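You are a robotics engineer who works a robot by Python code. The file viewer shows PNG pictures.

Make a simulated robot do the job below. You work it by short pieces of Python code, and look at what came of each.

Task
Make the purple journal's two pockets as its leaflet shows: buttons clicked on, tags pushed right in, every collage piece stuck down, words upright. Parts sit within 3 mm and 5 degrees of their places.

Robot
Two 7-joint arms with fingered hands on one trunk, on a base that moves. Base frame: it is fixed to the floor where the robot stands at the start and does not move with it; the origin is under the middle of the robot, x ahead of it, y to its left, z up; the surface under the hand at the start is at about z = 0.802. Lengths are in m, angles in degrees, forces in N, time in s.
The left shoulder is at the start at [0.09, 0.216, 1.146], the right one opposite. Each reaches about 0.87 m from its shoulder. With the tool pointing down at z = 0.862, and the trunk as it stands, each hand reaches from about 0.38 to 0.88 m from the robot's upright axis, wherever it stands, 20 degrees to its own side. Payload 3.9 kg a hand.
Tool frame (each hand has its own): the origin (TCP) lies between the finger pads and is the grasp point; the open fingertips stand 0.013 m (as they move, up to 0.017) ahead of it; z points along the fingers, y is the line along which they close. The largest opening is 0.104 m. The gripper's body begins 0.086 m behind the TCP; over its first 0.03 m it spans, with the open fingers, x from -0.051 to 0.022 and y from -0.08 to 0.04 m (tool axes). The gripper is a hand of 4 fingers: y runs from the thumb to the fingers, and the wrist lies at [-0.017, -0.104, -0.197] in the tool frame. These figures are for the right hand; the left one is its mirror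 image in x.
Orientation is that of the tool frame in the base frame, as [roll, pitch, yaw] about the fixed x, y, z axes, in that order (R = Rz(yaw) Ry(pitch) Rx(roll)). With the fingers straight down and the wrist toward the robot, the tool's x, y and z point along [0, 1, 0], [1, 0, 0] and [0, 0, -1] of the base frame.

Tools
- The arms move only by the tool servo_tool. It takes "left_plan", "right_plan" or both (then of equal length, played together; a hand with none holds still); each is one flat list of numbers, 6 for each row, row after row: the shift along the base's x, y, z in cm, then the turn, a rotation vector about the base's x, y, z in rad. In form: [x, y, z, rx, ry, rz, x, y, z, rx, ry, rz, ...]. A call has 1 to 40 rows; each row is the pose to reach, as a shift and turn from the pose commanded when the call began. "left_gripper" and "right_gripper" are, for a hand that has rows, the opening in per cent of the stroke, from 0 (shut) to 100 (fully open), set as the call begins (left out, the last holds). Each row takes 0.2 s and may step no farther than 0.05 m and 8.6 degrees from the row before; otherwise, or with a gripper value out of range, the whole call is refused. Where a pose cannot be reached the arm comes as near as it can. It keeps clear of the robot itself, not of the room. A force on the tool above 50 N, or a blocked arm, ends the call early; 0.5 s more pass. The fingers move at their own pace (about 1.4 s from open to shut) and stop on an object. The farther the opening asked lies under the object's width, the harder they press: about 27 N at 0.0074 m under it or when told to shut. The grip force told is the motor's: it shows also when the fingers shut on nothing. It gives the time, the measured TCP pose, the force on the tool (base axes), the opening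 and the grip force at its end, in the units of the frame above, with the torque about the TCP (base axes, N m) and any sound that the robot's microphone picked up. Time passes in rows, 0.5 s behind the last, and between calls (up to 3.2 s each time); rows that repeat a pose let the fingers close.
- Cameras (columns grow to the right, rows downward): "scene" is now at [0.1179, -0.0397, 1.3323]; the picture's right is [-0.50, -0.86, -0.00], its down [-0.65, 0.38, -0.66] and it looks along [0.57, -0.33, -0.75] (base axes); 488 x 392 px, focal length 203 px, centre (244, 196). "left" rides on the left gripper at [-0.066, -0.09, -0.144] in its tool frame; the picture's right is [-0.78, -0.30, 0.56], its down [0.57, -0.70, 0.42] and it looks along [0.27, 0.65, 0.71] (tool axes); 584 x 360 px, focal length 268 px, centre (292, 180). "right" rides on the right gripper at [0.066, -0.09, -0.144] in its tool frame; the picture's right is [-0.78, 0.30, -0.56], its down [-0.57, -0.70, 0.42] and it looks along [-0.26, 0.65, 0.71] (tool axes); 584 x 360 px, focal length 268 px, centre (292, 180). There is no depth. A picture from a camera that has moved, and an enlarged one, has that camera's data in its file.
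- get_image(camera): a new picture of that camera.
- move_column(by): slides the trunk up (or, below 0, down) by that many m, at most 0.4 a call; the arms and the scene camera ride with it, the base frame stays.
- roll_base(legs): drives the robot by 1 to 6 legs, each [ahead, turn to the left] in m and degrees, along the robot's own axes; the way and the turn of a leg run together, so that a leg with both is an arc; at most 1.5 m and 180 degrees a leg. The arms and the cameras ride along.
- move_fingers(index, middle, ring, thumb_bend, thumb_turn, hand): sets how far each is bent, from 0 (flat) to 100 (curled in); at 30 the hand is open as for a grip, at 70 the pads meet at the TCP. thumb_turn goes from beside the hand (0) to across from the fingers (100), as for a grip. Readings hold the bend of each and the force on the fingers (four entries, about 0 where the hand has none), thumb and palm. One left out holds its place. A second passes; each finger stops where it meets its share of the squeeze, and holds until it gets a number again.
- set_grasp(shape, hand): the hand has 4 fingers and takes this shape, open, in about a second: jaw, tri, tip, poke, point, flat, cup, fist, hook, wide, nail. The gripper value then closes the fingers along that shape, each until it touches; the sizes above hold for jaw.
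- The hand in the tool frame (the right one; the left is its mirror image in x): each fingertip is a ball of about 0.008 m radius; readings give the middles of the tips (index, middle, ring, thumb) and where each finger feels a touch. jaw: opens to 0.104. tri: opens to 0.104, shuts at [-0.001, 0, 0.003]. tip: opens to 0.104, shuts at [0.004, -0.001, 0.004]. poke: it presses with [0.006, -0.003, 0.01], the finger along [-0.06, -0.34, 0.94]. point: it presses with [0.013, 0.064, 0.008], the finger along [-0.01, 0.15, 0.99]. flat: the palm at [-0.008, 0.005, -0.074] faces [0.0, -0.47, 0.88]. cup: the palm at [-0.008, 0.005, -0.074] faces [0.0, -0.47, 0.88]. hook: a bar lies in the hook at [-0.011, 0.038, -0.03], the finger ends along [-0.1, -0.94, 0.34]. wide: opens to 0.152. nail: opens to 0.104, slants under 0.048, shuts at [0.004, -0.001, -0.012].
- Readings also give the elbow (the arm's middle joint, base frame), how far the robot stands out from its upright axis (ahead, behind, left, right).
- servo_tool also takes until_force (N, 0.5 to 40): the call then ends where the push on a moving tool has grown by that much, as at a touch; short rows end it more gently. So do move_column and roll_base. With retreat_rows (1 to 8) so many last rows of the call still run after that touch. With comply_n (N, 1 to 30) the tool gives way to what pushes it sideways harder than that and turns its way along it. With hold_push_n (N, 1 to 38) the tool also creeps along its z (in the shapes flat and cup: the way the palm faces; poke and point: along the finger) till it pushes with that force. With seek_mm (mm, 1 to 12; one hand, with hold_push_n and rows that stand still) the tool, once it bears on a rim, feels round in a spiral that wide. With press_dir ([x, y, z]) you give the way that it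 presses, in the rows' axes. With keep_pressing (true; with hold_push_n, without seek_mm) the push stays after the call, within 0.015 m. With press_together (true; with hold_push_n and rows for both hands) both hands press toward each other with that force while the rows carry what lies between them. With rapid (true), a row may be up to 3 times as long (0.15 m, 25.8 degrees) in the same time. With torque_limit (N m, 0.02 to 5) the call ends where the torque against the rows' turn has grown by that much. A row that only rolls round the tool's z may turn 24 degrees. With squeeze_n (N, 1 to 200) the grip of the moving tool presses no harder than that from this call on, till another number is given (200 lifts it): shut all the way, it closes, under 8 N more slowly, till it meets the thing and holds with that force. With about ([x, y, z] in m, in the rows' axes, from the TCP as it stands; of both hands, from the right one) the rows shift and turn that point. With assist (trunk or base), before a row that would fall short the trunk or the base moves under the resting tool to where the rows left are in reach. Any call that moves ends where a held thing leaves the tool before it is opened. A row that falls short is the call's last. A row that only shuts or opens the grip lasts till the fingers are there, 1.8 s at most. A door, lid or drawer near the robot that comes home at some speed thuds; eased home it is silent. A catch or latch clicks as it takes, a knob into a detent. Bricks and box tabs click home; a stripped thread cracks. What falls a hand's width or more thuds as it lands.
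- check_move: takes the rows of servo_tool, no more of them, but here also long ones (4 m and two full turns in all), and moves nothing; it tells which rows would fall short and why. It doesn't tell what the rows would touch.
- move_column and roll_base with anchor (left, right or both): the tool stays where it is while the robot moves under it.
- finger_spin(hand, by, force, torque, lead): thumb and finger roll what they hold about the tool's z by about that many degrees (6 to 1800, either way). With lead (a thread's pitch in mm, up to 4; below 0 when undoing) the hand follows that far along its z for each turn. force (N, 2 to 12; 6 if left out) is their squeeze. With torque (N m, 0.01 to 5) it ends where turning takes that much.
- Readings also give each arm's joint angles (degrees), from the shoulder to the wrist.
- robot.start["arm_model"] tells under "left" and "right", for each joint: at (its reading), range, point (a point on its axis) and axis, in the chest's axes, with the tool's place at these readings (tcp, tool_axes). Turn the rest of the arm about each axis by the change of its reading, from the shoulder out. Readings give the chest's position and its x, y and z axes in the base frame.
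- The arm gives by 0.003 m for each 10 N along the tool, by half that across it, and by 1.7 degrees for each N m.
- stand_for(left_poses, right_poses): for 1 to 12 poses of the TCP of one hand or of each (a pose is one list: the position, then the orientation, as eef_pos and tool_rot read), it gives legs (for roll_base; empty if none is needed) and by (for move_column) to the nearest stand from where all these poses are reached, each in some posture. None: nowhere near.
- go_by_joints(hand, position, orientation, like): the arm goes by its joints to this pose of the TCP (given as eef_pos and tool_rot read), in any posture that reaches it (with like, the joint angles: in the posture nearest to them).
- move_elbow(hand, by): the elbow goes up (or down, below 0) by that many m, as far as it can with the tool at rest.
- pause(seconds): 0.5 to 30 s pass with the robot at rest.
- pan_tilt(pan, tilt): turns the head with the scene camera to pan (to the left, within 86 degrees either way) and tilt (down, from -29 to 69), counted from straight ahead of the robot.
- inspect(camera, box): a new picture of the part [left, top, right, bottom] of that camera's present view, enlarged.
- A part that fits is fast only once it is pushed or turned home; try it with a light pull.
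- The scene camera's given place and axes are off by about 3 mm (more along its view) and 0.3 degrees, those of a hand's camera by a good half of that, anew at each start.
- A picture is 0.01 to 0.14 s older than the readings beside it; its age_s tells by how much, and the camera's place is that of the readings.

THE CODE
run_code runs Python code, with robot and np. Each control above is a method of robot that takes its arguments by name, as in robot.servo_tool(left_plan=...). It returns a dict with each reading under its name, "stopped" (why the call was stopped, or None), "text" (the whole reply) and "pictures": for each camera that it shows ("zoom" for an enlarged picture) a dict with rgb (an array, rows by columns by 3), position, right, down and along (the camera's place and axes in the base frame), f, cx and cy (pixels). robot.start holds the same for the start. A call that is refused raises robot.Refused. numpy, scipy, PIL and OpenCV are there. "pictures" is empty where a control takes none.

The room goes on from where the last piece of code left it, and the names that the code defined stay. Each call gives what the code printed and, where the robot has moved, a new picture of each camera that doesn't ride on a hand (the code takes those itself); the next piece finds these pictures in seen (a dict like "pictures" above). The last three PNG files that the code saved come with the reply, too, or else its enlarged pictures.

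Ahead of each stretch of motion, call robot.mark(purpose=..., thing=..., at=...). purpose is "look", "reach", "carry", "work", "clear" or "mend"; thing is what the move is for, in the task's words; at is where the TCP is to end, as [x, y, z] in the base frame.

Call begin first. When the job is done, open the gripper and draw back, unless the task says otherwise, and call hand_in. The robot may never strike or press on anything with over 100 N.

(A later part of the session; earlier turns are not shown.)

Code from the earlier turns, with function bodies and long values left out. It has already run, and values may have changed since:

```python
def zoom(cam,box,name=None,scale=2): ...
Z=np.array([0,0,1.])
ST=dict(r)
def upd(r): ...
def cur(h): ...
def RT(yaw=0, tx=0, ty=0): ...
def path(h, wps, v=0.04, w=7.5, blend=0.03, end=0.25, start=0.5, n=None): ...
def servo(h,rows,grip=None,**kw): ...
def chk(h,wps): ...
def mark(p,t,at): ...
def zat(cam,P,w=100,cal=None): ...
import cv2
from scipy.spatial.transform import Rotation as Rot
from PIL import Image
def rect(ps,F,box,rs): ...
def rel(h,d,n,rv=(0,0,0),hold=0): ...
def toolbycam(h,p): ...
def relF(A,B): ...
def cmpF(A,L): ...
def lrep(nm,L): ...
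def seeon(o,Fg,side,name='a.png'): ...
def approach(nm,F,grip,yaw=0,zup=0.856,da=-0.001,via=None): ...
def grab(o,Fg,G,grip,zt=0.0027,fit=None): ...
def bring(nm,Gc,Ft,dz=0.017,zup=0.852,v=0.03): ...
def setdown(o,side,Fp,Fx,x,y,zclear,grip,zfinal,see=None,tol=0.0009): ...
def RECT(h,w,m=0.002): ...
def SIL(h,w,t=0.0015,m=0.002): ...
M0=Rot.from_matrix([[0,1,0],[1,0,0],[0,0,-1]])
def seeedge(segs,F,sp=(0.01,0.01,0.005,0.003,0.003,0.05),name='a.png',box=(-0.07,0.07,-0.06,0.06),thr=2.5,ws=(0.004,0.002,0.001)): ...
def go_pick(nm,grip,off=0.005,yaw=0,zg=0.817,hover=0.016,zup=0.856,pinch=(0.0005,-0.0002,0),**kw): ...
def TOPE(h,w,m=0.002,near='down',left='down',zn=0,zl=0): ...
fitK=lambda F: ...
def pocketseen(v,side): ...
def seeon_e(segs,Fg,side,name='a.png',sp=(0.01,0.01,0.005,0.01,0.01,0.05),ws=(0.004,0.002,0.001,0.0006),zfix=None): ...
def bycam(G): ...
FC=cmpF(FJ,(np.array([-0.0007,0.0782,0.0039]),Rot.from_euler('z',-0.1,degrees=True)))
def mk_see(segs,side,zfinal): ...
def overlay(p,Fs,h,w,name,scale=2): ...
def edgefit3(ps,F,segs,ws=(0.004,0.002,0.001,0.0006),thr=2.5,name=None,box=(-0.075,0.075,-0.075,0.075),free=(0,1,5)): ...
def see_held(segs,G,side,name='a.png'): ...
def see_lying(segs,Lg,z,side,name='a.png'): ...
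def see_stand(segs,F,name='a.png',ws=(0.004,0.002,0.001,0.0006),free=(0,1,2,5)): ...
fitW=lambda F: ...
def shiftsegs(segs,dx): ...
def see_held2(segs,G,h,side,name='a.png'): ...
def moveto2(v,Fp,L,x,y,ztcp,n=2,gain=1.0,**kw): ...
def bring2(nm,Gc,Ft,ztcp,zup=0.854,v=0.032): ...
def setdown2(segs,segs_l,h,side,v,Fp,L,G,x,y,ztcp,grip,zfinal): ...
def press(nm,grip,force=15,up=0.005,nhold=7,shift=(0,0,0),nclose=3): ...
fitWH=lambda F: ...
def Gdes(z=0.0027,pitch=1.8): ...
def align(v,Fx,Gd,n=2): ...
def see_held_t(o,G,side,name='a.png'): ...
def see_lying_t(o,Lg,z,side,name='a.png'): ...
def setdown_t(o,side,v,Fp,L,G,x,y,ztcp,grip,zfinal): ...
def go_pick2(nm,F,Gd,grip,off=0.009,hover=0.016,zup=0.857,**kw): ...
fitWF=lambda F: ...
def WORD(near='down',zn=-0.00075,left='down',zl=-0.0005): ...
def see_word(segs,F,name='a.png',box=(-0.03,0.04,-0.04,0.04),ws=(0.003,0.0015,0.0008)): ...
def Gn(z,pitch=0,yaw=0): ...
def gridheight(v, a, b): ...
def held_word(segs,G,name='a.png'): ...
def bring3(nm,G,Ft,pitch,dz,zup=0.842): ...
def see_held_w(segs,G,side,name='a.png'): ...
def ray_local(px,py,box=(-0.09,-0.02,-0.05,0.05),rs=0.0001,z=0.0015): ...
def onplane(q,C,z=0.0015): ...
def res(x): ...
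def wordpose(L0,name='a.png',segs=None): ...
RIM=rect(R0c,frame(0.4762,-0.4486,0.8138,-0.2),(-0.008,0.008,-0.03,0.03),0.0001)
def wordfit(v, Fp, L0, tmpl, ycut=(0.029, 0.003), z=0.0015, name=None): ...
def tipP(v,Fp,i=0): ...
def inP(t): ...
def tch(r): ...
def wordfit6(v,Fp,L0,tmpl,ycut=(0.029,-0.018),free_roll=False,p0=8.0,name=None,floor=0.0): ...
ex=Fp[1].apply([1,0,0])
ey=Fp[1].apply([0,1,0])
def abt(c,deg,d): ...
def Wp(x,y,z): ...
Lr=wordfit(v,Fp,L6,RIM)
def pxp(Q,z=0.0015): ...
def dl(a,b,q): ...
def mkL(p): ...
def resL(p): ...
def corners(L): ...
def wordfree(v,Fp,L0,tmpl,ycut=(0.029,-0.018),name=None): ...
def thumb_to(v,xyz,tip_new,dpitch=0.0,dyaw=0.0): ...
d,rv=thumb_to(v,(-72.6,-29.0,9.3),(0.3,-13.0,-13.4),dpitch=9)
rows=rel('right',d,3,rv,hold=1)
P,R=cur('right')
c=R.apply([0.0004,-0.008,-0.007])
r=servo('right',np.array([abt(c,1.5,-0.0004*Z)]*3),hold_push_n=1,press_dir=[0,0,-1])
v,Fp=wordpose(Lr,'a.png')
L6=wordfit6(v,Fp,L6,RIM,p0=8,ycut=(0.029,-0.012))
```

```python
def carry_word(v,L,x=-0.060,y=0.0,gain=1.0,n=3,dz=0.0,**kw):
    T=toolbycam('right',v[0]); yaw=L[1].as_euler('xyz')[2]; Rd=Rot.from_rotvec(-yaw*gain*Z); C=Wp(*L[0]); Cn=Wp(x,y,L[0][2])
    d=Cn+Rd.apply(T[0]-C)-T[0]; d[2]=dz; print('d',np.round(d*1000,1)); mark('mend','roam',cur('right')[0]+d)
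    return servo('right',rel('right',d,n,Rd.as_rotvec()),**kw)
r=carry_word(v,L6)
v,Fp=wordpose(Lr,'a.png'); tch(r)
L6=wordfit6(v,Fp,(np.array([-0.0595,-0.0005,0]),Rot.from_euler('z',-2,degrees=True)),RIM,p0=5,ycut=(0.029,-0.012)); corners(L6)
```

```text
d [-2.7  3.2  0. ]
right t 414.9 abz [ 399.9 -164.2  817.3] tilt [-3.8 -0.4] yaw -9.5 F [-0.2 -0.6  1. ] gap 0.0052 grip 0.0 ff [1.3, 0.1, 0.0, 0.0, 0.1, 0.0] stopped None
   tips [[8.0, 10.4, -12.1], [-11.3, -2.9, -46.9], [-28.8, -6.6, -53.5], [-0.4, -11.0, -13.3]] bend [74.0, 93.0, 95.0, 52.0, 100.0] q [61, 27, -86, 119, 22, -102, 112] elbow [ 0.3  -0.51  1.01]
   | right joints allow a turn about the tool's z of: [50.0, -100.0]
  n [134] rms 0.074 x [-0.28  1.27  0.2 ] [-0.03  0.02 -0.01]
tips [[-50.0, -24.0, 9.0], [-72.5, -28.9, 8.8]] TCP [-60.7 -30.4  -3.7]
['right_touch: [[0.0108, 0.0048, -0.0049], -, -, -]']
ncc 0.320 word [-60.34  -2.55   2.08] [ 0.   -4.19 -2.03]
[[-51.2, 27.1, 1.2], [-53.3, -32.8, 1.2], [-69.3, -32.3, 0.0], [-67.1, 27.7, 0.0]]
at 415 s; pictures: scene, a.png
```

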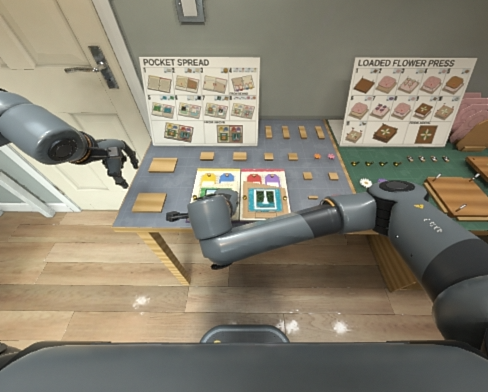

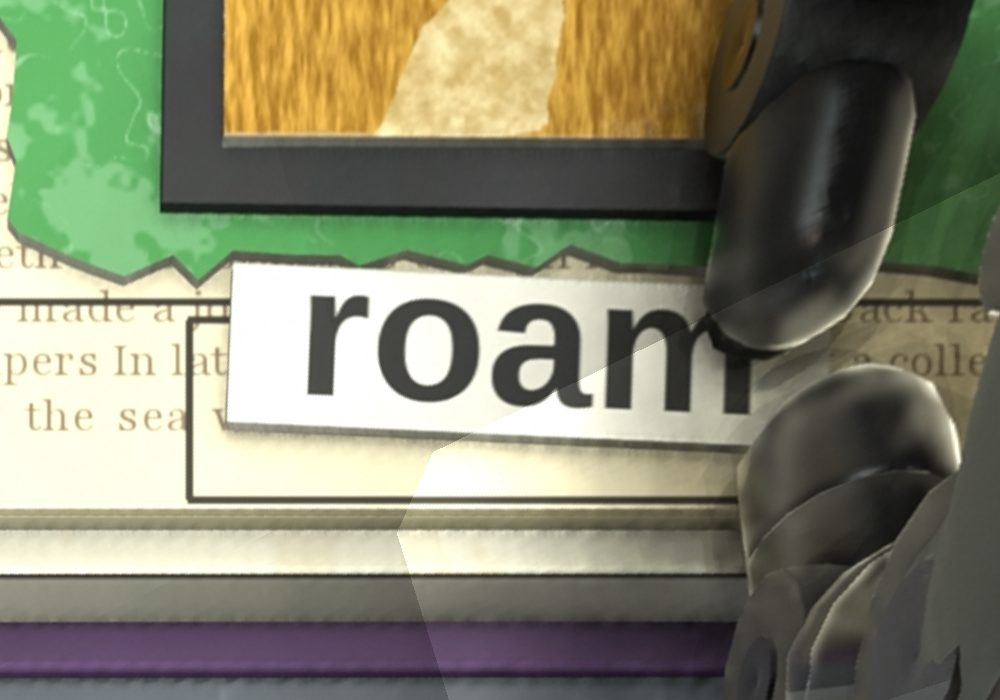

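```python
L6=wordfit6(v,Fp,(np.array([-0.0556,-0.003,0]),Rot.from_euler('z',-2.5,degrees=True)),RIM,p0=1,ycut=(0.029,-0.012)); corners(L6)
T=toolbycam('right',v[0]); P,R=cur('right')
Rn_=RT(0)*Rot.identity(); print(np.round(RT(0).as_matrix(),3))
```

```text
ncc 0.991 word [-55.74  -2.93   1.63] [ 0.    0.94 -2.66]
[[-46.4, 26.7, 0.0], [-49.2, -33.3, 0.0], [-65.1, -32.5, 0.3], [-62.4, 27.4, 0.3]]
[[ 0.141  0.99  -0.   ]
 [ 0.99  -0.141  0.   ]
 [ 0.    -0.    -1.   ]]
at 415 s; pictures: none, as the robot has not moved
```

```python
P,R=cur('right'); T=toolbycam('right',v[0])
Rtri=Rot.from_rotvec(np.radians(3)*ey)*Fp[1]*M0.inv(); rvt=(Rtri*R.inv()).as_rotvec(); print(np.degrees(rvt))
Pg=Wp(-0.066,-0.012,0.027)+(P-T[0]); mark('mend','roam',Pg)
rows=np.array([np.r_[-0.25*ex,0,0,0],np.r_[-0.5*ex+0.03*Z,0,0,0],np.r_[-0.6*ex+0.8*Z,0,0,0],np.r_[(Pg-P)*100*[0.8,0.5,0.75],rvt*0.5],np.r_[(Pg-P)*100,rvt]])
r=servo('right',rows)
v,Fp=wordpose(Lr,'a.png'); L6=wordfit6(v,Fp,L6,RIM,p0=0.5); corners(L6)
```

```text
[1.61696581 6.63682589 9.13035868]
right t 416.4 abz [ 395.7 -144.9  848.5] tilt [2.8 0.1] yaw -0.1 F [-0.4 -0.8 -0.4] gap 0.0051 grip 0.1 ff [0.1, 0.1, 0.0, 0.0, 0.0, 0.0] stopped None
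   tips [[7.5, 8.5, -12.4], [-11.3, -2.9, -46.9], [-28.8, -6.6, -53.5], [-0.4, -11.0, -13.3]] bend [75.0, 93.0, 95.0, 51.0, 100.0] q [63, 28, -79, 120, 32, -98, 101] elbow [ 0.3  -0.51  1.02]
   | right joints allow a turn about the tool's z of: [70.0, -260.0]
  n [81] rms 0.075 x [0.16 0.13 0.41] [-0.03 -0.1  -0.23]
tips [[-57.1, -3.8, 39.1], [-76.4, -11.9, 41.0]] TCP [-66.1 -11.4  27.2]
ncc 0.967 word [-55.79  -2.9    1.52] [ 0.   -0.14 -2.48]
[[-46.5, 26.7, 0.0], [-49.1, -33.2, 0.0], [-65.1, -32.5, 0.0], [-62.5, 27.4, 0.0]]
at 416 s; pictures: scene, a.png
```

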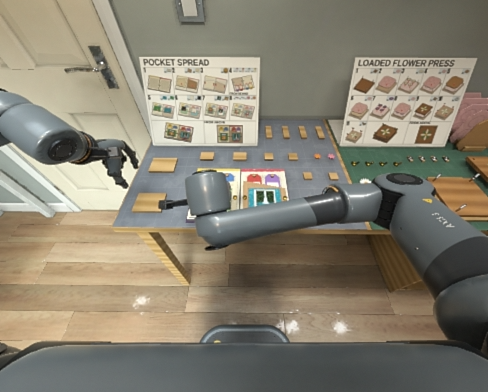

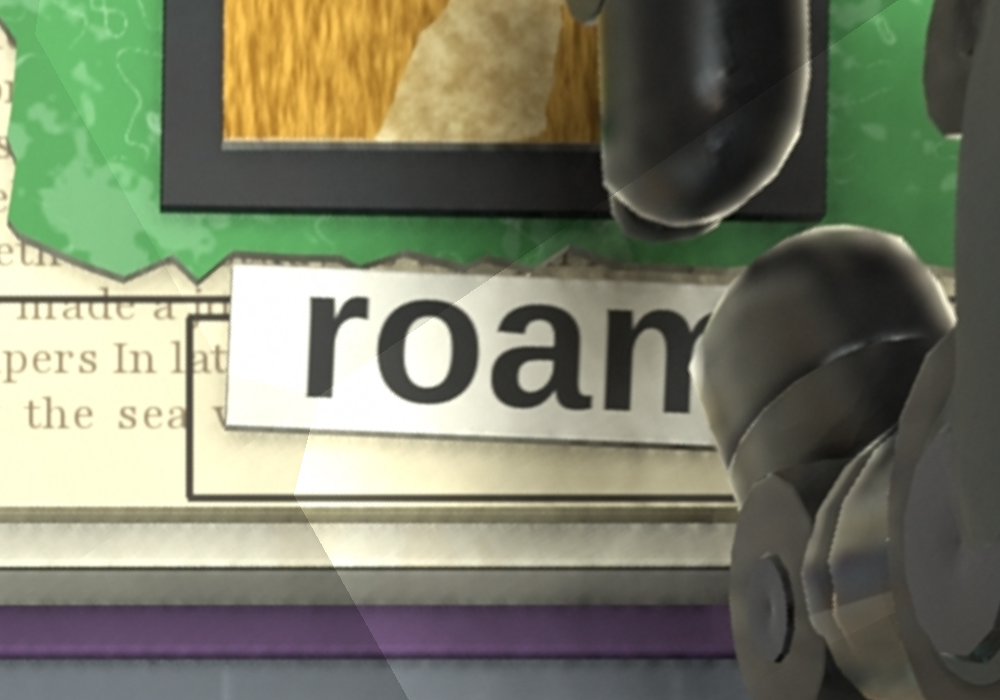

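```python
P,R=cur('right'); T=toolbycam('right',v[0]); d=Wp(-0.064,-0.012,0.0175)-T[0]; mark('mend','roam',P+d)
upd(robot.set_grasp(shape='tri',hand='right'))
rows=np.array([np.r_[d*100*k,0,0,0] for k in (0.05,0.1,0.2,0.3,0.45,0.7,0.9,1)])
r=servo('right',rows,grip=1)
v,Fp=wordpose(Lr,'a.png'); L6=wordfit6(v,Fp,L6,RIM,p0=0.5,ycut=(0.029,0.002)); 
print(np.round([tipP(v,Fp,i)*1000 for i in range(4)],1))
```

```text
right t 422.8 abz [ 396.7 -146.7  837.3] tilt [ 3.  -0.1] yaw -0.2 F [-0.3  0.6  0.4] gap 0.0002 grip 26.7 ff [0.0, 0.0, 0.1, 0.0, 0.0, 0.0] stopped None
   tips [[6.5, 3.5, 4.3], [-11.1, 1.0, 1.7], [-30.1, -5.1, -63.9], [-1.0, -2.7, 2.2]] bend [71.0, 72.0, 100.0, 71.0, 100.0] q [62, 28, -80, 120, 31, -97, 101] elbow [ 0.3  -0.51  1.02]
   | right joints allow a turn about the tool's z of: [70.0, -260.0]
  n [99] rms 0.081 x [0.7  0.4  1.04] [-0.04 -0.01 -0.15]
tips [[-60.8, -5.9, 12.1], [-66.8, -13.5, 14.5]] TCP [-64.  -12.4  16.6]
ncc 0.988 word [-55.78  -2.85   1.54] [ 0.   -0.26 -2.45]
[[-60.8  -5.9  12.1]
 [-63.  -23.5  14.8]
 [-65.8 -42.5  80.7]
 [-66.8 -13.5  14.5]]
at 428 s; pictures: scene, a.png
```

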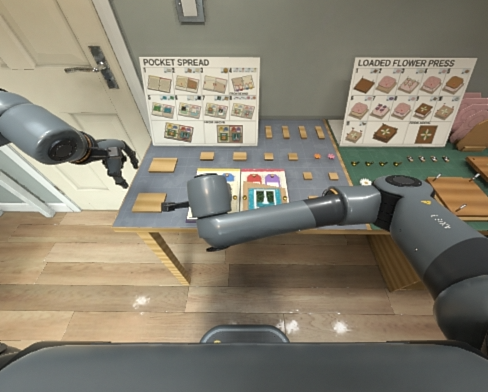

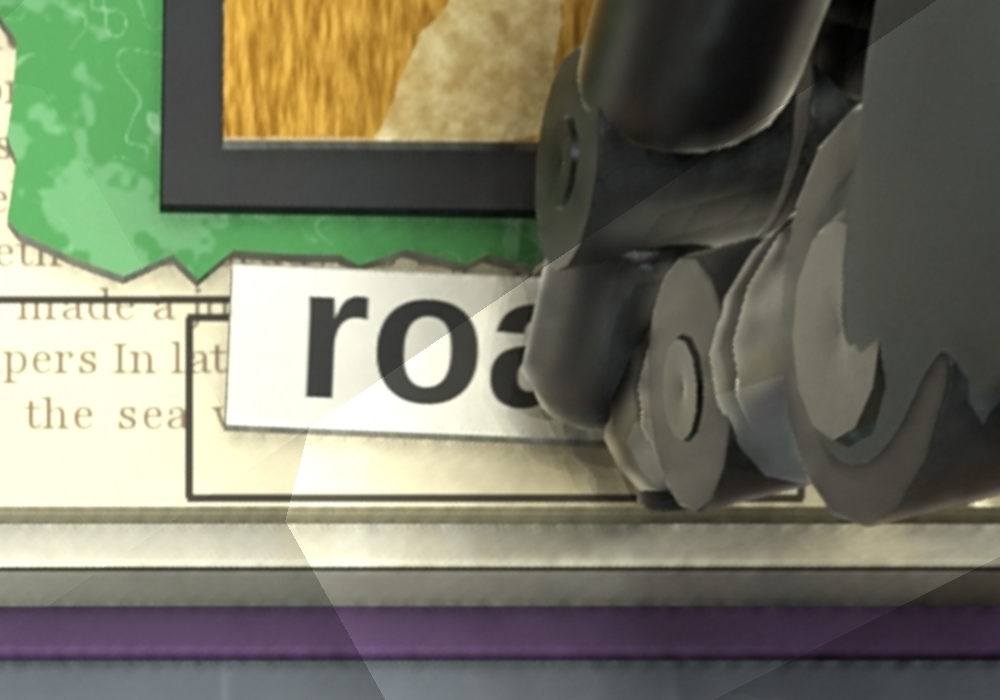

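```python
P,R=cur('right'); mark('mend','roam',P+0.003*ex-0.002*Z)
r=servo('right',np.array([np.r_[0.3*ex-0.05*Z,0,0,0],np.r_[0.3*ex-0.15*Z,0,0,0],np.r_[0.3*ex-0.2*Z,0,0,0]]))
v,Fp=wordpose(Lr,'a.png'); tch(r)
```

```text
right t 428.6 abz [ 400.4 -147.3  834.8] tilt [ 3.  -0.1] yaw -0.2 F [-0.1 -0.1 -0.7] gap 0.0002 grip 27.1 ff [0.0, 0.0, 0.1, 0.0, 0.0, 0.1] stopped None
   tips [[6.5, 3.5, 4.3], [-11.1, 1.0, 1.7], [-30.1, -5.1, -63.9], [-1.0, -2.7, 2.2]] bend [71.0, 72.0, 100.0, 71.0, 100.0] q [62, 28, -80, 119, 31, -97, 100] elbow [ 0.3  -0.51  1.02]
   | right joints allow a turn about the tool's z of: [70.0, -260.0]
  n [95] rms 0.079 x [0.39 0.65 0.56] [-0.08  0.02 -0.15]
tips [[-57.3, -6.5, 10.3], [-63.3, -14.0, 12.7]] TCP [-60.5 -13.   14.8]
[]
at 433 s; pictures: scene, a.png
```

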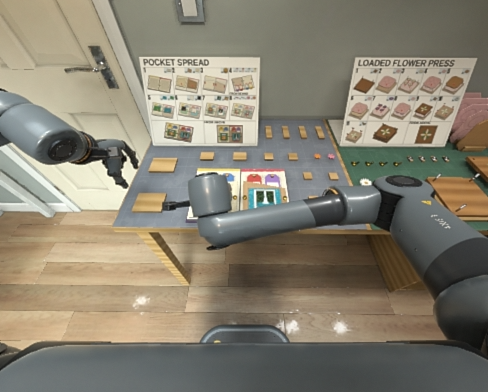

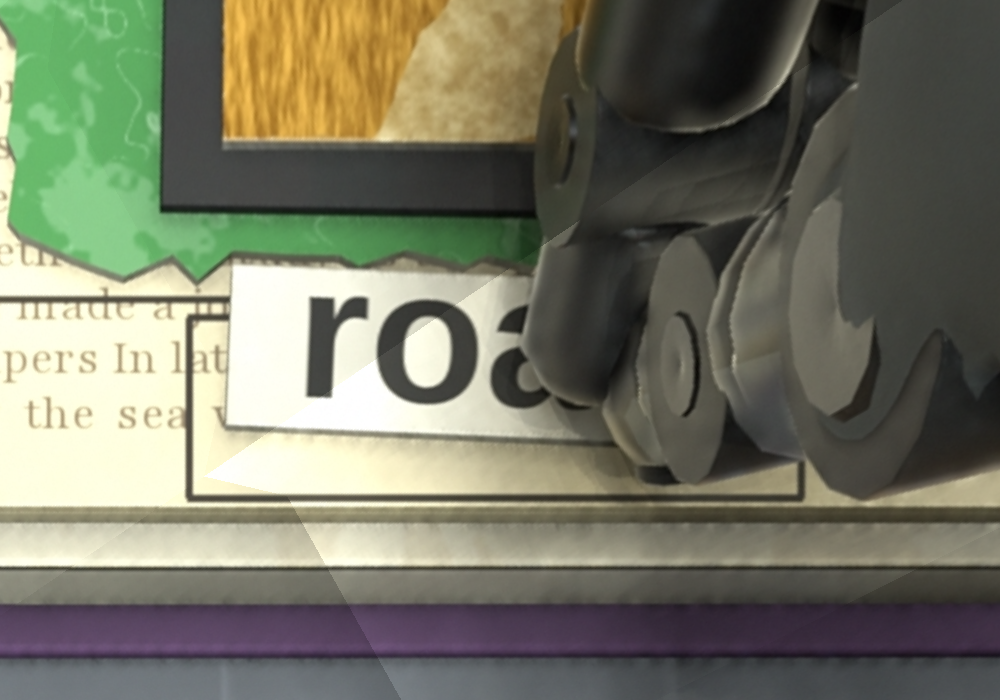

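```python
print([k for k in ST.keys() if 'finger' in k or 'touch' in k])
for st_ in (0.0007,0.0005,0.0005,0.0005):
    r=servo('right',rel('right',-st_*Z,1)); tch(r)
    if max(r['right_finger forces'])>=0.25: break
v,Fp=wordpose(Lr,'a.png')
```

```text
['left_finger_gap', 'left_finger forces', 'left_fingertips', 'right_finger_gap', 'right_finger forces', 'right_fingertips', 'left_touch', 'right_touch']
right t 435.8 abz [ 401.3 -146.5  835.3] tilt [ 3.  -0.1] yaw -0.2 F [0.2 0.6 0.9] gap 0.0002 grip 27.7 ff [0.0, 0.0, 0.1, 0.1, 0.0, 0.0] stopped None
   tips [[6.5, 3.5, 4.3], [-11.1, 1.0, 1.7], [-30.1, -5.1, -63.9], [-1.0, -2.7, 2.2]] bend [71.0, 72.0, 100.0, 71.0, 100.0] q [62, 28, -80, 119, 30, -96, 100] elbow [ 0.3  -0.51  1.02]
   | right joints allow a turn about the tool's z of: [70.0, -260.0]
[]
right t 436.3 abz [ 401.2 -146.5  835.3] tilt [ 3.  -0.1] yaw -0.2 F [ 0.2 -0.7 -0.1] gap 0.0002 grip 26.8 ff [0.0, 0.0, 0.0, 0.0, 0.1, 0.1] stopped None
   tips [[6.5, 3.5, 4.3], [-11.1, 1.0, 1.7], [-30.1, -5.1, -63.9], [-1.0, -2.7, 2.2]] bend [71.0, 72.0, 100.0, 71.0, 100.0] q [62, 28, -80, 119, 30, -96, 100] elbow [ 0.3  -0.51  1.02]
   | right joints allow a turn about the tool's z of: [70.0, -260.0]
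[]
right t 436.8 abz [ 401.1 -146.4  835.2] tilt [2.8 0. ] yaw -0.1 F [-0.4 -1.2  3.2] gap 0.0002 grip 27.1 ff [0.0, 0.1, 0.0, 0.1, 0.0, 0.1] stopped None
   tips [[6.5, 3.5, 4.3], [-11.1, 1.0, 1.7], [-30.1, -5.1, -63.9], [-1.0, -2.7, 2.2]] bend [71.0, 72.0, 100.0, 71.0, 100.0] q [62, 28, -80, 119, 30, -96, 101] elbow [ 0.3  -0.51  1.02]
   | right joints allow a turn about the tool's z of: [70.0, -260.0]
[]
right t 437.2 abz [ 400.8 -146.4  835.2] tilt [2.8 0. ] yaw -0.1 F [0.  0.7 3.2] gap 0.0002 grip 26.8 ff [0.1, 0.1, 0.0, 0.0, 0.0, 0.0] stopped None
   tips [[6.5, 3.5, 4.3], [-11.1, 1.0, 1.7], [-30.1, -5.1, -63.9], [-1.0, -2.7, 2.2]] bend [71.0, 72.0, 100.0, 71.0, 100.0] q [62, 28, -80, 119, 30, -96, 101] elbow [ 0.3  -0.51  1.02]
   | right joints allow a turn about the tool's z of: [70.0, -260.0]
[]
  n [98] rms 0.08 x [0.57 0.67 0.95] [-0.06  0.04 -0.16]
tips [[-57.7, -6.3, 9.4], [-63.8, -13.8, 11.8]] TCP [-61.  -12.8  13.9]
at 437 s; pictures: scene, a.png
```

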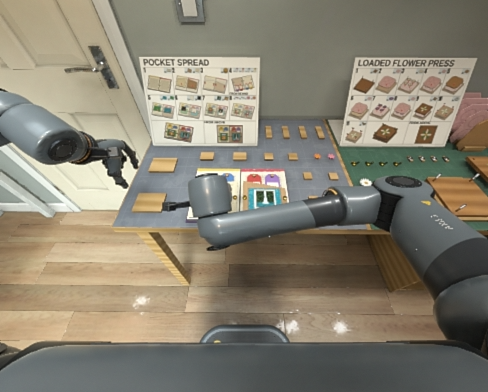

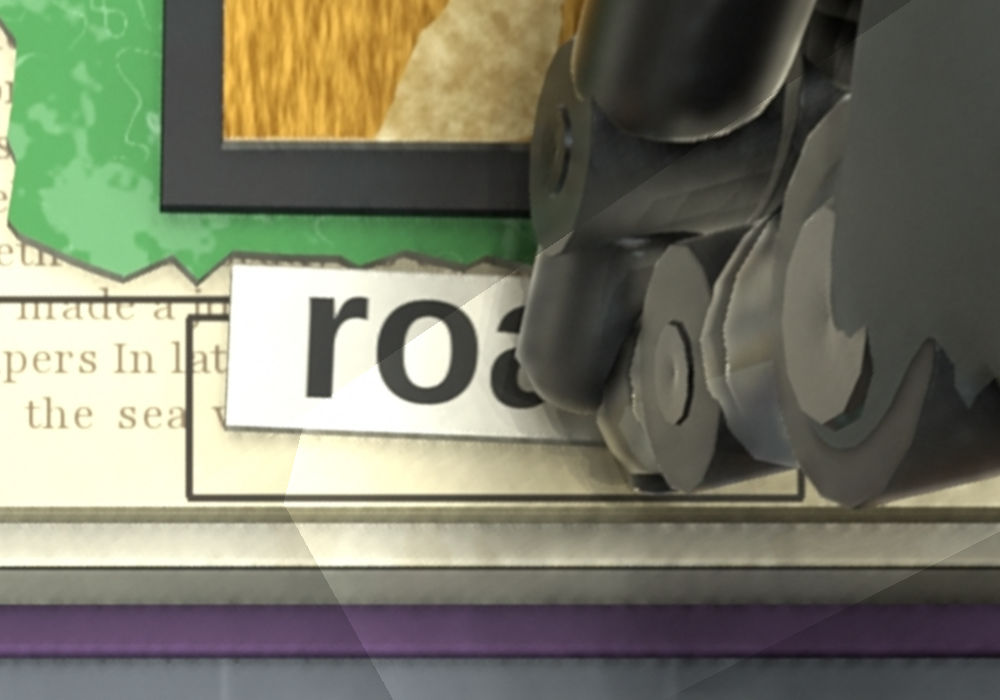

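```python
P,R=cur('right'); d=-0.0042*ex+0.0029*ey; mark('mend','roam',P+d)
rows=np.array([np.r_[(d*k+0.0004*Z)*100,0,0,0] for k in (0.2,0.6,1,1,1)])
r=servo('right',rows); tch(r)
v,Fp=wordpose(Lr,'a.png'); Lr=wordfit(v,Fp,L6,RIM,ycut=(0.029,0.003))
```

```text
right t 438.3 abz [ 396.5 -143.9  834.3] tilt [2.8 0. ] yaw -0.1 F [ 1.4 -0.2  2.8] gap 0.0002 grip 26.8 ff [0.0, 0.0, 0.1, 0.0, 0.0, 0.0] stopped None
   tips [[6.5, 3.5, 4.3], [-11.1, 1.0, 1.7], [-30.1, -5.1, -63.9], [-1.0, -2.7, 2.2]] bend [71.0, 72.0, 100.0, 71.0, 100.0] q [63, 28, -81, 119, 31, -97, 102] elbow [ 0.3  -0.51  1.02]
   | right joints allow a turn about the tool's z of: [70.0, -260.0]
['right_mean force: [0.64, -0.4, 2.73]']
  n [97] rms 0.086 x [0.44 0.06 0.98] [-0.05 -0.02 -0.11]
tips [[-61.5, -3.2, 9.4], [-67.5, -10.7, 11.8]] TCP [-64.7  -9.7  13.9]
ncc 0.96 word [-55.78  -2.85   1.5 ] [ 0.    0.   -2.35]
at 438 s; pictures: scene, a.png
```

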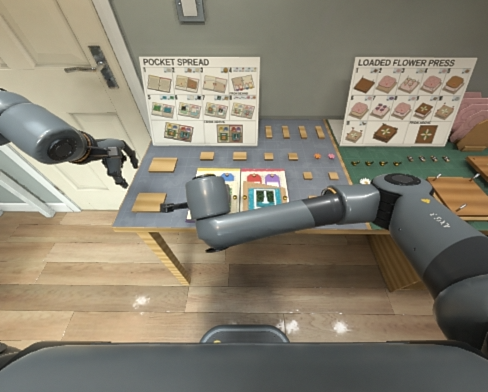

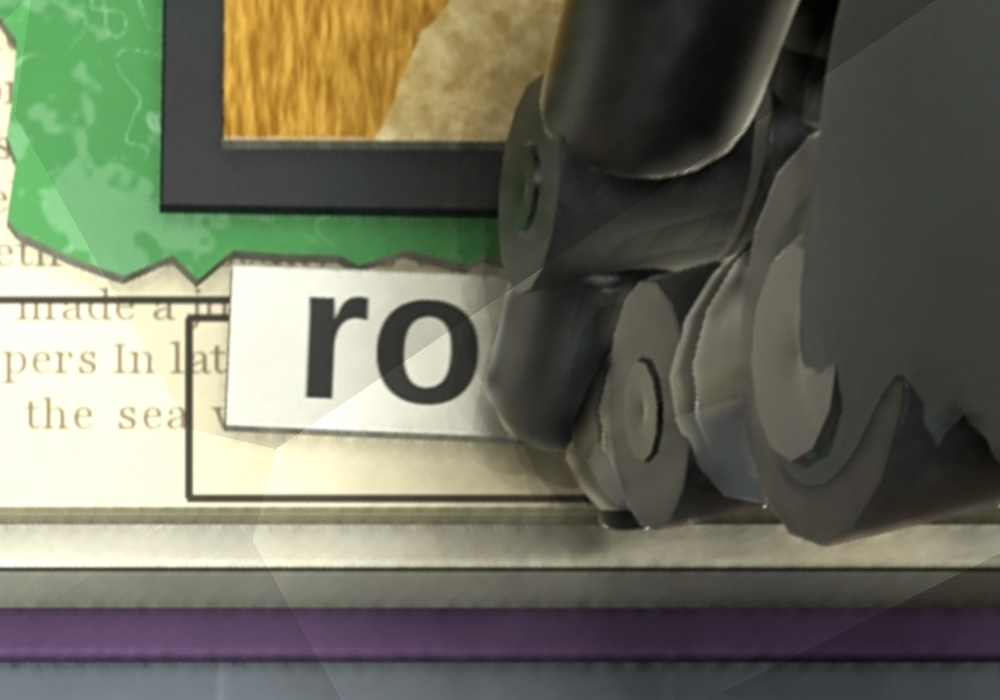

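```python
p=zat('right',Wp(-0.064,-0.009,0.010),w=90); Image.fromarray(p['rgb']).resize((1168,720),Image.LANCZOS).save('a.png')
print([l for l in ST['text'].split('\n') if 'right' in l])
g=np.clip((p['rgb']/255.)**0.55*255,0,255).astype(np.uint8); Image.fromarray(g).resize((1168,720),Image.LANCZOS).save('a.png')
p=zat('scene',np.array(ST['left_eef_pos']) if 'left_eef_pos' in ST else cur('left')[0],w=50); g=np.clip((p['rgb']/255.)**0.6*255,0,255).astype(np.uint8); Image.fromarray(g).resize((976,784),Image.LANCZOS).save('b.png')
p=zoom('left',[240,130,360,330]); g=np.clip((p['rgb']/255.)**0.5*255,0,255).astype(np.uint8); Image.fromarray(g).resize((g.shape[1]*2,g.shape[0]*2),Image.LANCZOS).save('c.png')
```

```text
['right_eef_pos: [0.3723, -0.1983, 0.8343]', 'right_tool_rot: [-177.2, 0.0, 81.8]', 'right_wrist_force: [1.4, -0.4, 2.8]', 'right_mean force: [0.64, -0.4, 2.73]', 'right_torque: [0.03, -0.07, -0.02]', 'right_finger_gap: 0.0002', 'right_gripper_force: 26.8', 'right_shape: tri', 'right_bend: [71.0, 72.0, 100.0, 71.0, 100.0]', 'right_finger forces: [0.0, 0.0, 0.1, 0.0, 0.0, 0.0]', 'right_fingertips: [[0.0065, 0.0035, 0.0043], [-0.0111, 0.001, 0.0017], [-0.0301, -0.0051, -0.0639], [-0.001, -0.0027, 0.0022]]', 'right_joint angles: [63.2, 27.9, -80.6, 119.1, 31.0, -96.7, 101.7]', 'right_elbow: [0.2287, -0.5482, 1.0218]', "right joints allow a turn about the tool's z of: [70.0, -260.0]"]
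at 438 s; pictures: a.png, b.png, c.png
```

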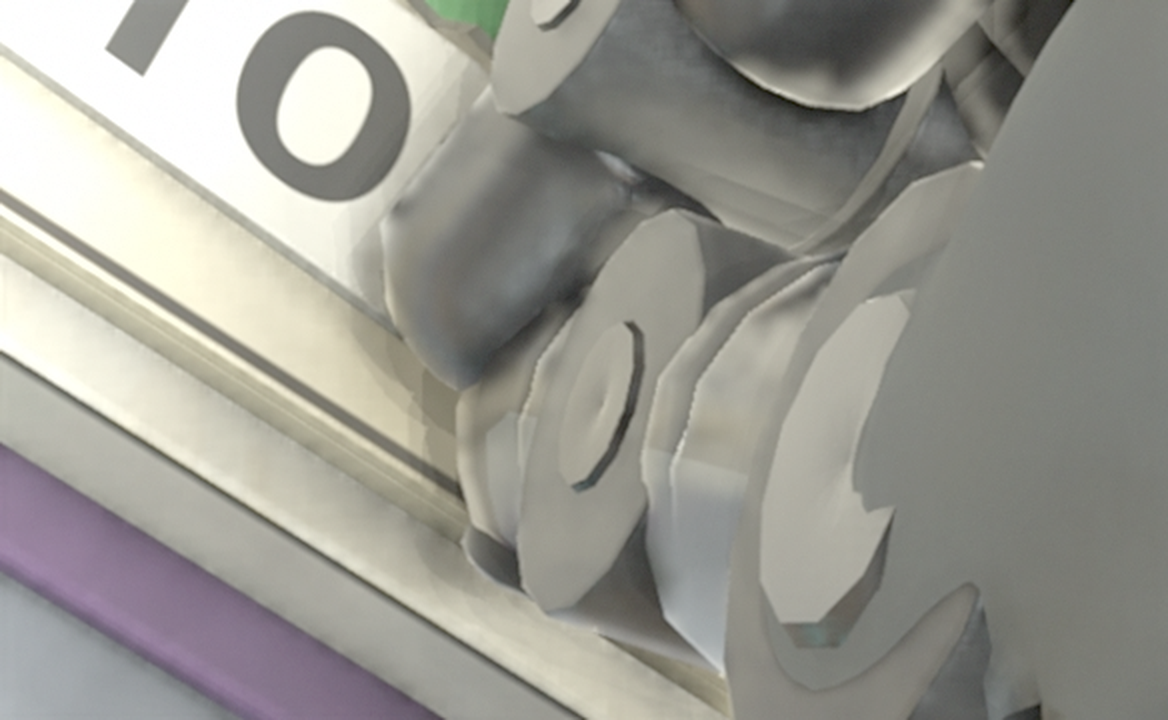

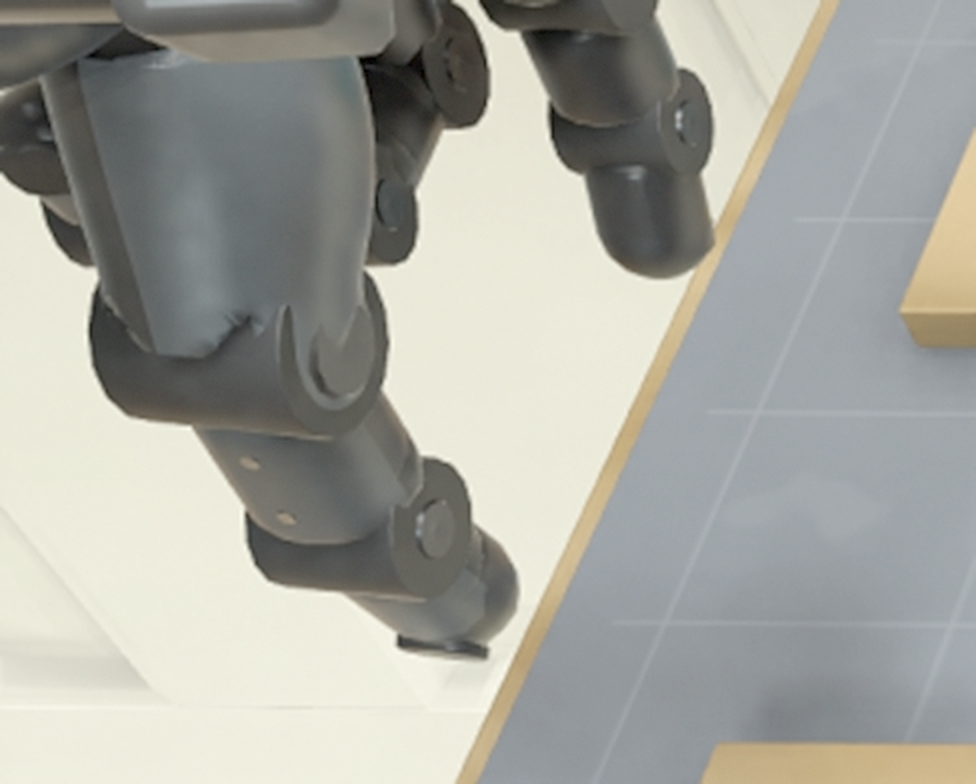

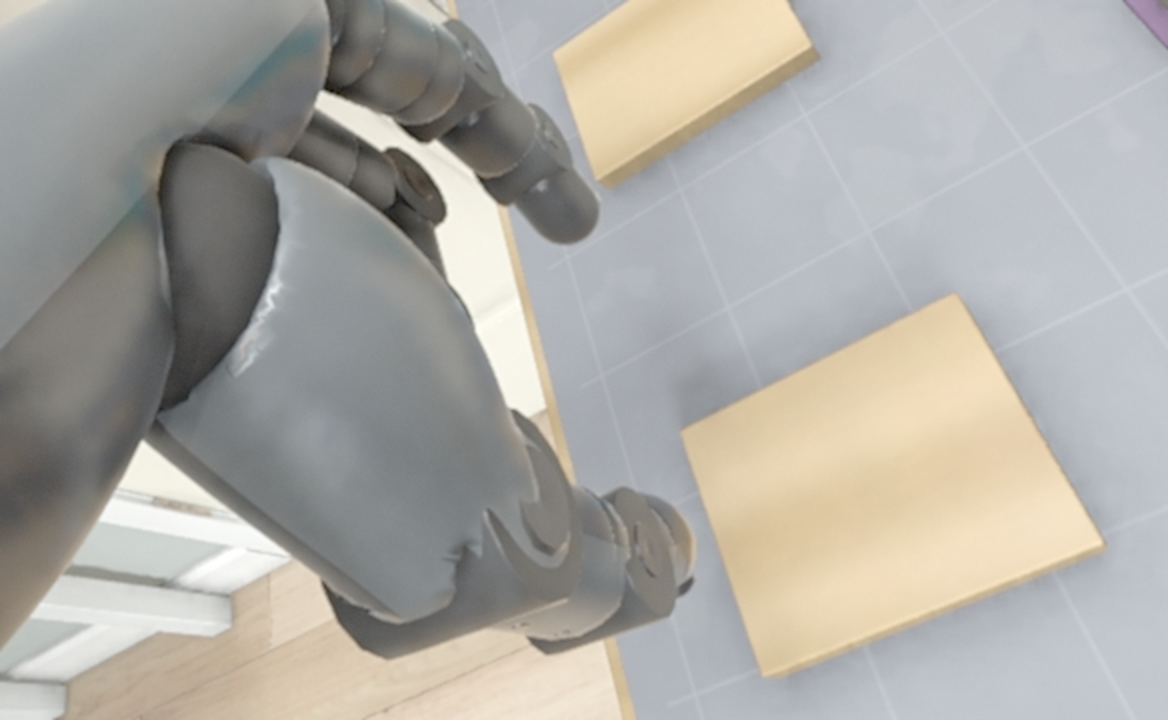

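```python
def Rp(Fp,yaw,pitch=0,roll=0): return Fp[1]*Rot.from_euler('xyz',[roll,pitch,yaw],degrees=True)*M0.inv()
P,R=cur('right'); T=toolbycam('right',v[0]); Rg=Rp(Fp,77.5,-1.7)
Pg=Wp(-0.0558,-0.0029,0.0)-Rg.apply([0.0058,-0.0008,0]); Pg[2]=Fp[0][2]+0.011; Pg+=P-T[0]
chk('right',[(P+0.014*Z,None),(Pg,Rg)]); mark('mend','roam',Pg)
servo('right',rel('right',[0,0,0.012],1))
upd(robot.set_grasp(shape='nail',hand='right'))
rows=path('right',[(Pg+0.013*Z,Rg),(Pg,Rg)],w=8.3,blend=0.012)
r=servo('right',rows,grip=54)
v,Fp=wordpose(Lr,'a.png'); Lr=wordfit(v,Fp,Lr,RIM,ycut=(0.029,-0.005))
pr=robot.get_image(camera='right')['pictures']['right']; Image.fromarray(pr['rgb']).resize((1168,720),Image.LANCZOS).save('b.png')
```

```text
every row is in reach
right fingertips at the last pose, as now bent (base frame): [[0.382, -0.188, 0.826], [0.398, -0.197, 0.828], [0.413, -0.211, 0.894], [0.387, -0.197, 0.828]]
right t 438.9 abz [ 394.6 -142.2  844.7] tilt [ 2.8 -0.1] yaw -0.2 F [ 0.   0.5 -0.1] gap 0.0002 grip 27.1 ff [0.0, 0.0, 0.0, 0.0, 0.0, 0.1] stopped None
   tips [[6.5, 3.5, 4.3], [-11.1, 1.0, 1.7], [-30.1, -5.1, -63.9], [-1.0, -2.7, 2.2]] bend [71.0, 72.0, 100.0, 71.0, 100.0] q [64, 28, -79, 120, 32, -98, 101] elbow [ 0.3  -0.51  1.02]
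   | right joints allow a turn about the tool's z of: [70.0, -260.0]
right t 442.5 abz [ 413.6 -138.8  832.6] tilt [-0.9  0.9] yaw 77.3 F [ 0.6 -0.  -1.2] gap 0.0562 grip 0.0 ff [0.0, 0.1, 0.1, 0.1, 0.0, 0.1] stopped None
   tips [[9.7, 34.1, -6.2], [-10.4, -3.0, -46.2], [-30.4, -6.8, -53.8], [0.3, -37.0, -7.9]] bend [54.0, 93.0, 95.0, 40.0, 100.0] q [72, 46, -83, 117, 66, -41, 15] elbow [ 0.3  -0.58  1.1 ]
   | right joints allow a turn about the tool's z of: [150.0, -180.0]
  n [42] rms 0.057 x [0.35 2.03 1.28] [0.06 0.14 0.03]
tips [[-52.2, 29.4, 18.5], [-58.1, -42.1, 18.7]] TCP [-49.9  -5.9  11.6]
ncc 0.99 word [-55.79  -2.95   1.5 ] [ 0.    0.   -2.45]
at 442 s; pictures: scene, a.png, b.png
```

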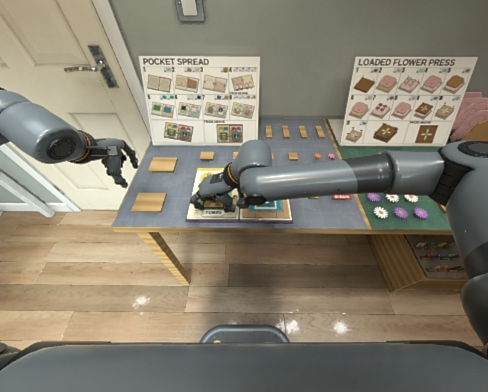

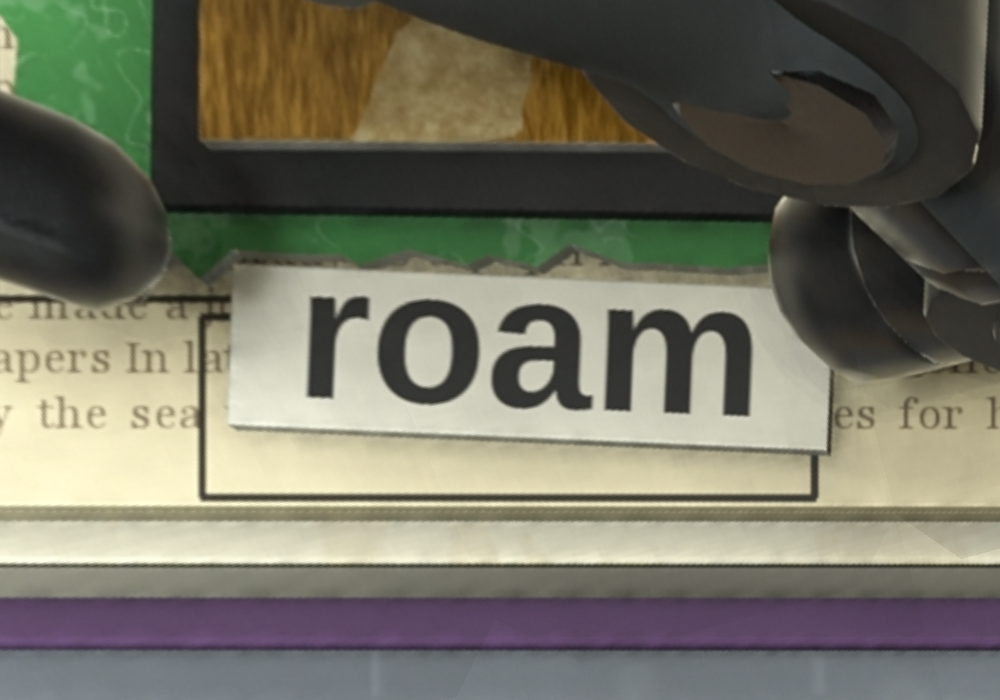

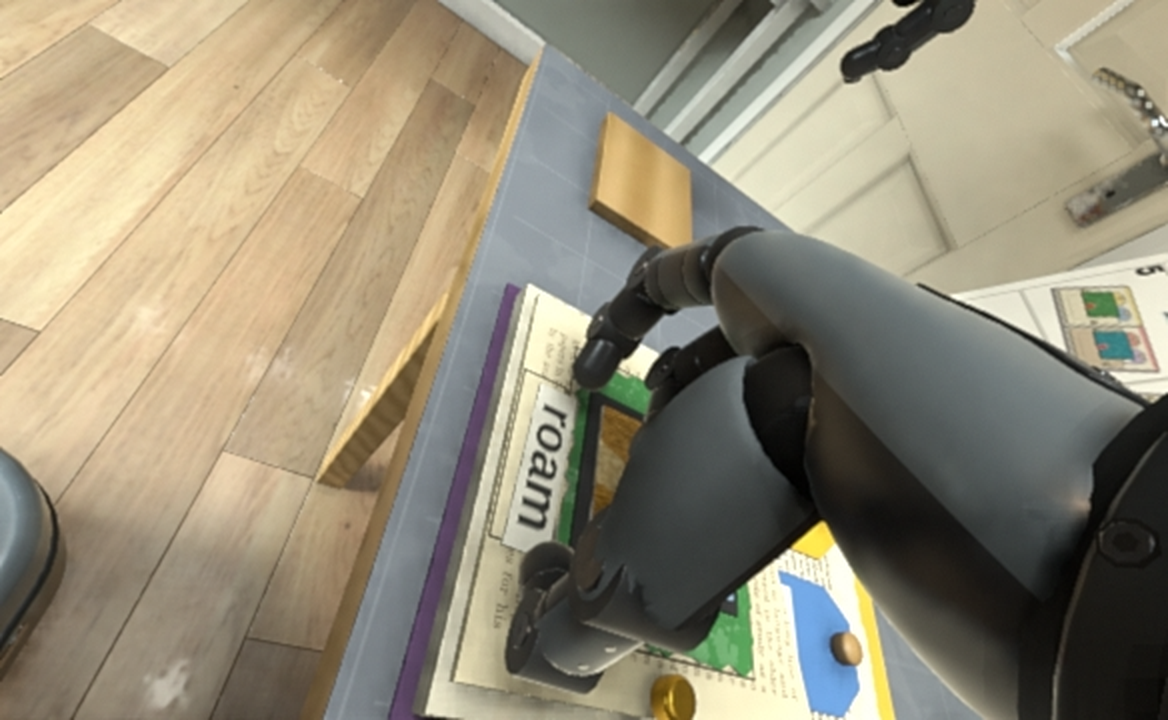

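```python
P,R=cur('right'); d=0.0025*ey-0.0004*ex; mark('mend','roam',P+d-0.009*Z)
servo('right',np.array([np.r_[(d-0.003*Z)*100,0,0,0],np.r_[(d-0.006*Z)*100,0,0,0]]))
r=servo('right',rel('right',[0,0,0],4),hold_push_n=3,press_dir=[0,0,-1]); tch(r)
v,Fp=wordpose(Lr,'a.png'); Lr=wordfit(v,Fp,Lr,RIM,ycut=(0.029,-0.005)); T=toolbycam('right',v[0])
def touches(r):
    for t in r['right_touch']:
        if t is not None and not isinstance(t,str): print('touch',np.round(inP(t)*1000,1))
print(r['right_touch']); touches(r)
```

```text
right t 443.1 abz [ 411.8 -137.   826.2] tilt [-0.9  0.9] yaw 77.3 F [ 0.1 -0.8 -0.5] gap 0.0562 grip 0.1 ff [0.0, 0.1, 0.0, 0.0, 0.0, 0.0] stopped None
   tips [[9.7, 34.1, -6.2], [-10.4, -3.0, -46.2], [-30.4, -6.8, -53.8], [0.3, -37.0, -7.9]] bend [54.0, 93.0, 95.0, 40.0, 100.0] q [72, 45, -84, 117, 66, -41, 16] elbow [ 0.3  -0.57  1.09]
   | right joints allow a turn about the tool's z of: [150.0, -180.0]
right t 444.1 abz [ 411.8 -136.2  822.5] tilt [-0.9  0.9] yaw 77.3 F [ 0.8 -0.4  3.5] gap 0.0564 grip 0.0 ff [0.0, 0.0, 0.0, 0.1, 4.1, 0.0] stopped None
   tips [[9.7, 34.1, -6.2], [-10.4, -3.0, -46.2], [-30.4, -6.8, -53.8], [0.3, -37.0, -7.9]] bend [54.0, 93.0, 95.0, 40.0, 100.0] q [71, 45, -84, 116, 65, -40, 16] elbow [ 0.3  -0.57  1.09]
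   | right joints allow a turn about the tool's z of: [150.0, -180.0]
['right_mean force: [-0.02, -0.07, 0.85]', 'right_touch: [-, -, -, [0.0052, -0.0353, 0.0022]]']
  n [16] rms 0.156 x [ 0.9   4.33 -0.73] [-0.14 -0.14  0.38]
tips [[-54.2, 29.7, 11.8], [-60.8, -41.7, 11.9]] TCP [-52.3  -5.5   4.8]
ncc 0.96 word [-56.22  -3.73   1.5 ] [ 0.    0.   -3.25]
[None, None, None, [0.0052, -0.0353, 0.0022]]
touch [-65.2 -38.7   1.8]
at 444 s; pictures: scene, a.png
```

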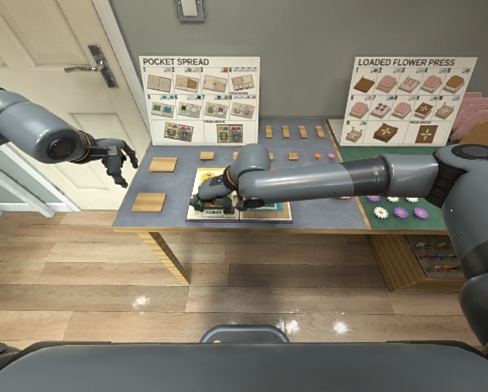

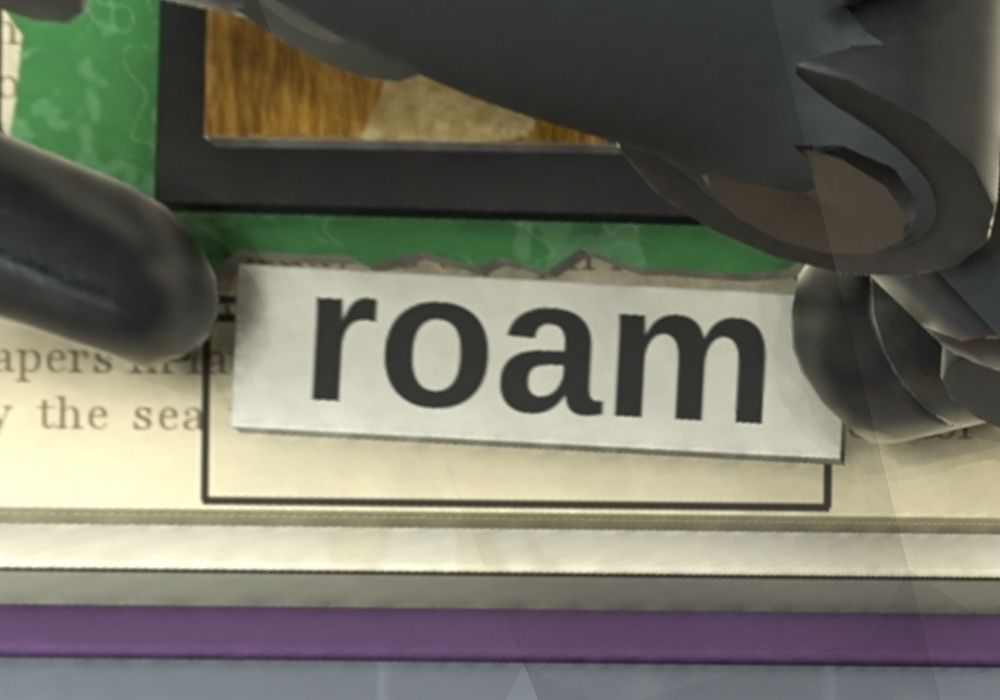

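```python
def wordrel(v,Fp,L0,tmpl,ycut=(0.029,-0.022),free=(0,1,2,5)):
    c0=int((0.03-ycut[0])/0.0001); c1=int((0.03-ycut[1])/0.0001); hp=lambda a:a-cv2.GaussianBlur(a,(0,0),20)
    t=hp(tmpl[8:-8,c0:c1].mean(2).astype(np.float32)); t/=np.linalg.norm(t); free=list(free)
    cam=relF(Fp,(np.array(v[0]['position']),Rot.identity()))[0]; ray=(cam-L0[0])/(cam-L0[0])[2]
    def mk(p): return (L0[0]+np.array([p[0],p[1],0])/1000+ray*p[2]/1000,Rot.from_euler('xyz',L0[1].as_euler('xyz',degrees=True)+p[3:],degrees=True))
    def res(p):
        im=hp(rect(v,cmpF(Fp,mk(p)),(-0.008,0.008,-0.03,0.03),0.0001)[8:8+t.shape[0],c0:c1].mean(2).astype(np.float32))
        return (cv2.GaussianBlur(im/np.linalg.norm(im)-t,(0,0),1.5))[::2,::2].ravel()
    p=np.zeros(6); st=np.array([0.1,0.1,0.4,0.5,0.7,0.2])
    for it in range(10):
        r0=res(p); J=np.stack([(res(p+np.eye(6)[i]*st[i])-res(p-np.eye(6)[i]*st[i]))/(2*st[i]) for i in free],1); p[free]-=np.linalg.lstsq(J,r0,rcond=None)[0]
    L=mk(p); print('res %.4f'%np.linalg.norm(res(p)),end=' '); lrep('word',L); return L
L_ok=(np.array([-0.05579,-0.0029,0.0015]),Rot.from_euler('z',-2.45,degrees=True))
Fq=(Fp[0],FC[1]); Lq=wordfit(v,Fq,Lr,RIM,ycut=(0.029,-0.02)); Lq=wordrel(v,Fq,Lq,RIM); Fw=cmpF(Fq,Lq)
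Fp=(Fw[0]-(Fw[1]*L_ok[1].inv()).apply(L_ok[0]),Fw[1]*L_ok[1].inv())
print(np.round([tipP(v,Fp,i)*1000 for i in (0,3)],1)); touches(r)
Image.fromarray(rect(v,(Fp[0],Fp[1]),(-0.08,-0.03,-0.055,0.05),0.0001)).save('a.png')
p=zat('scene',Wp(-0.056,-0.003,0.005),w=50); Image.fromarray(p['rgb']).resize((976,784),Image.LANCZOS).save('b.png')
```

```text
ncc 0.94 word [-56.25  -4.33   1.5 ] [ 0.    0.   -2.55]
res 0.0660 word [-57.41  -5.5    3.62] [ 0.    0.   -2.65]
[[-52.9  32.    9.5]
 [-58.8 -39.5   9.7]]
touch [-63.2 -36.6  -0.4]
at 444 s; pictures: a.png, b.png
```

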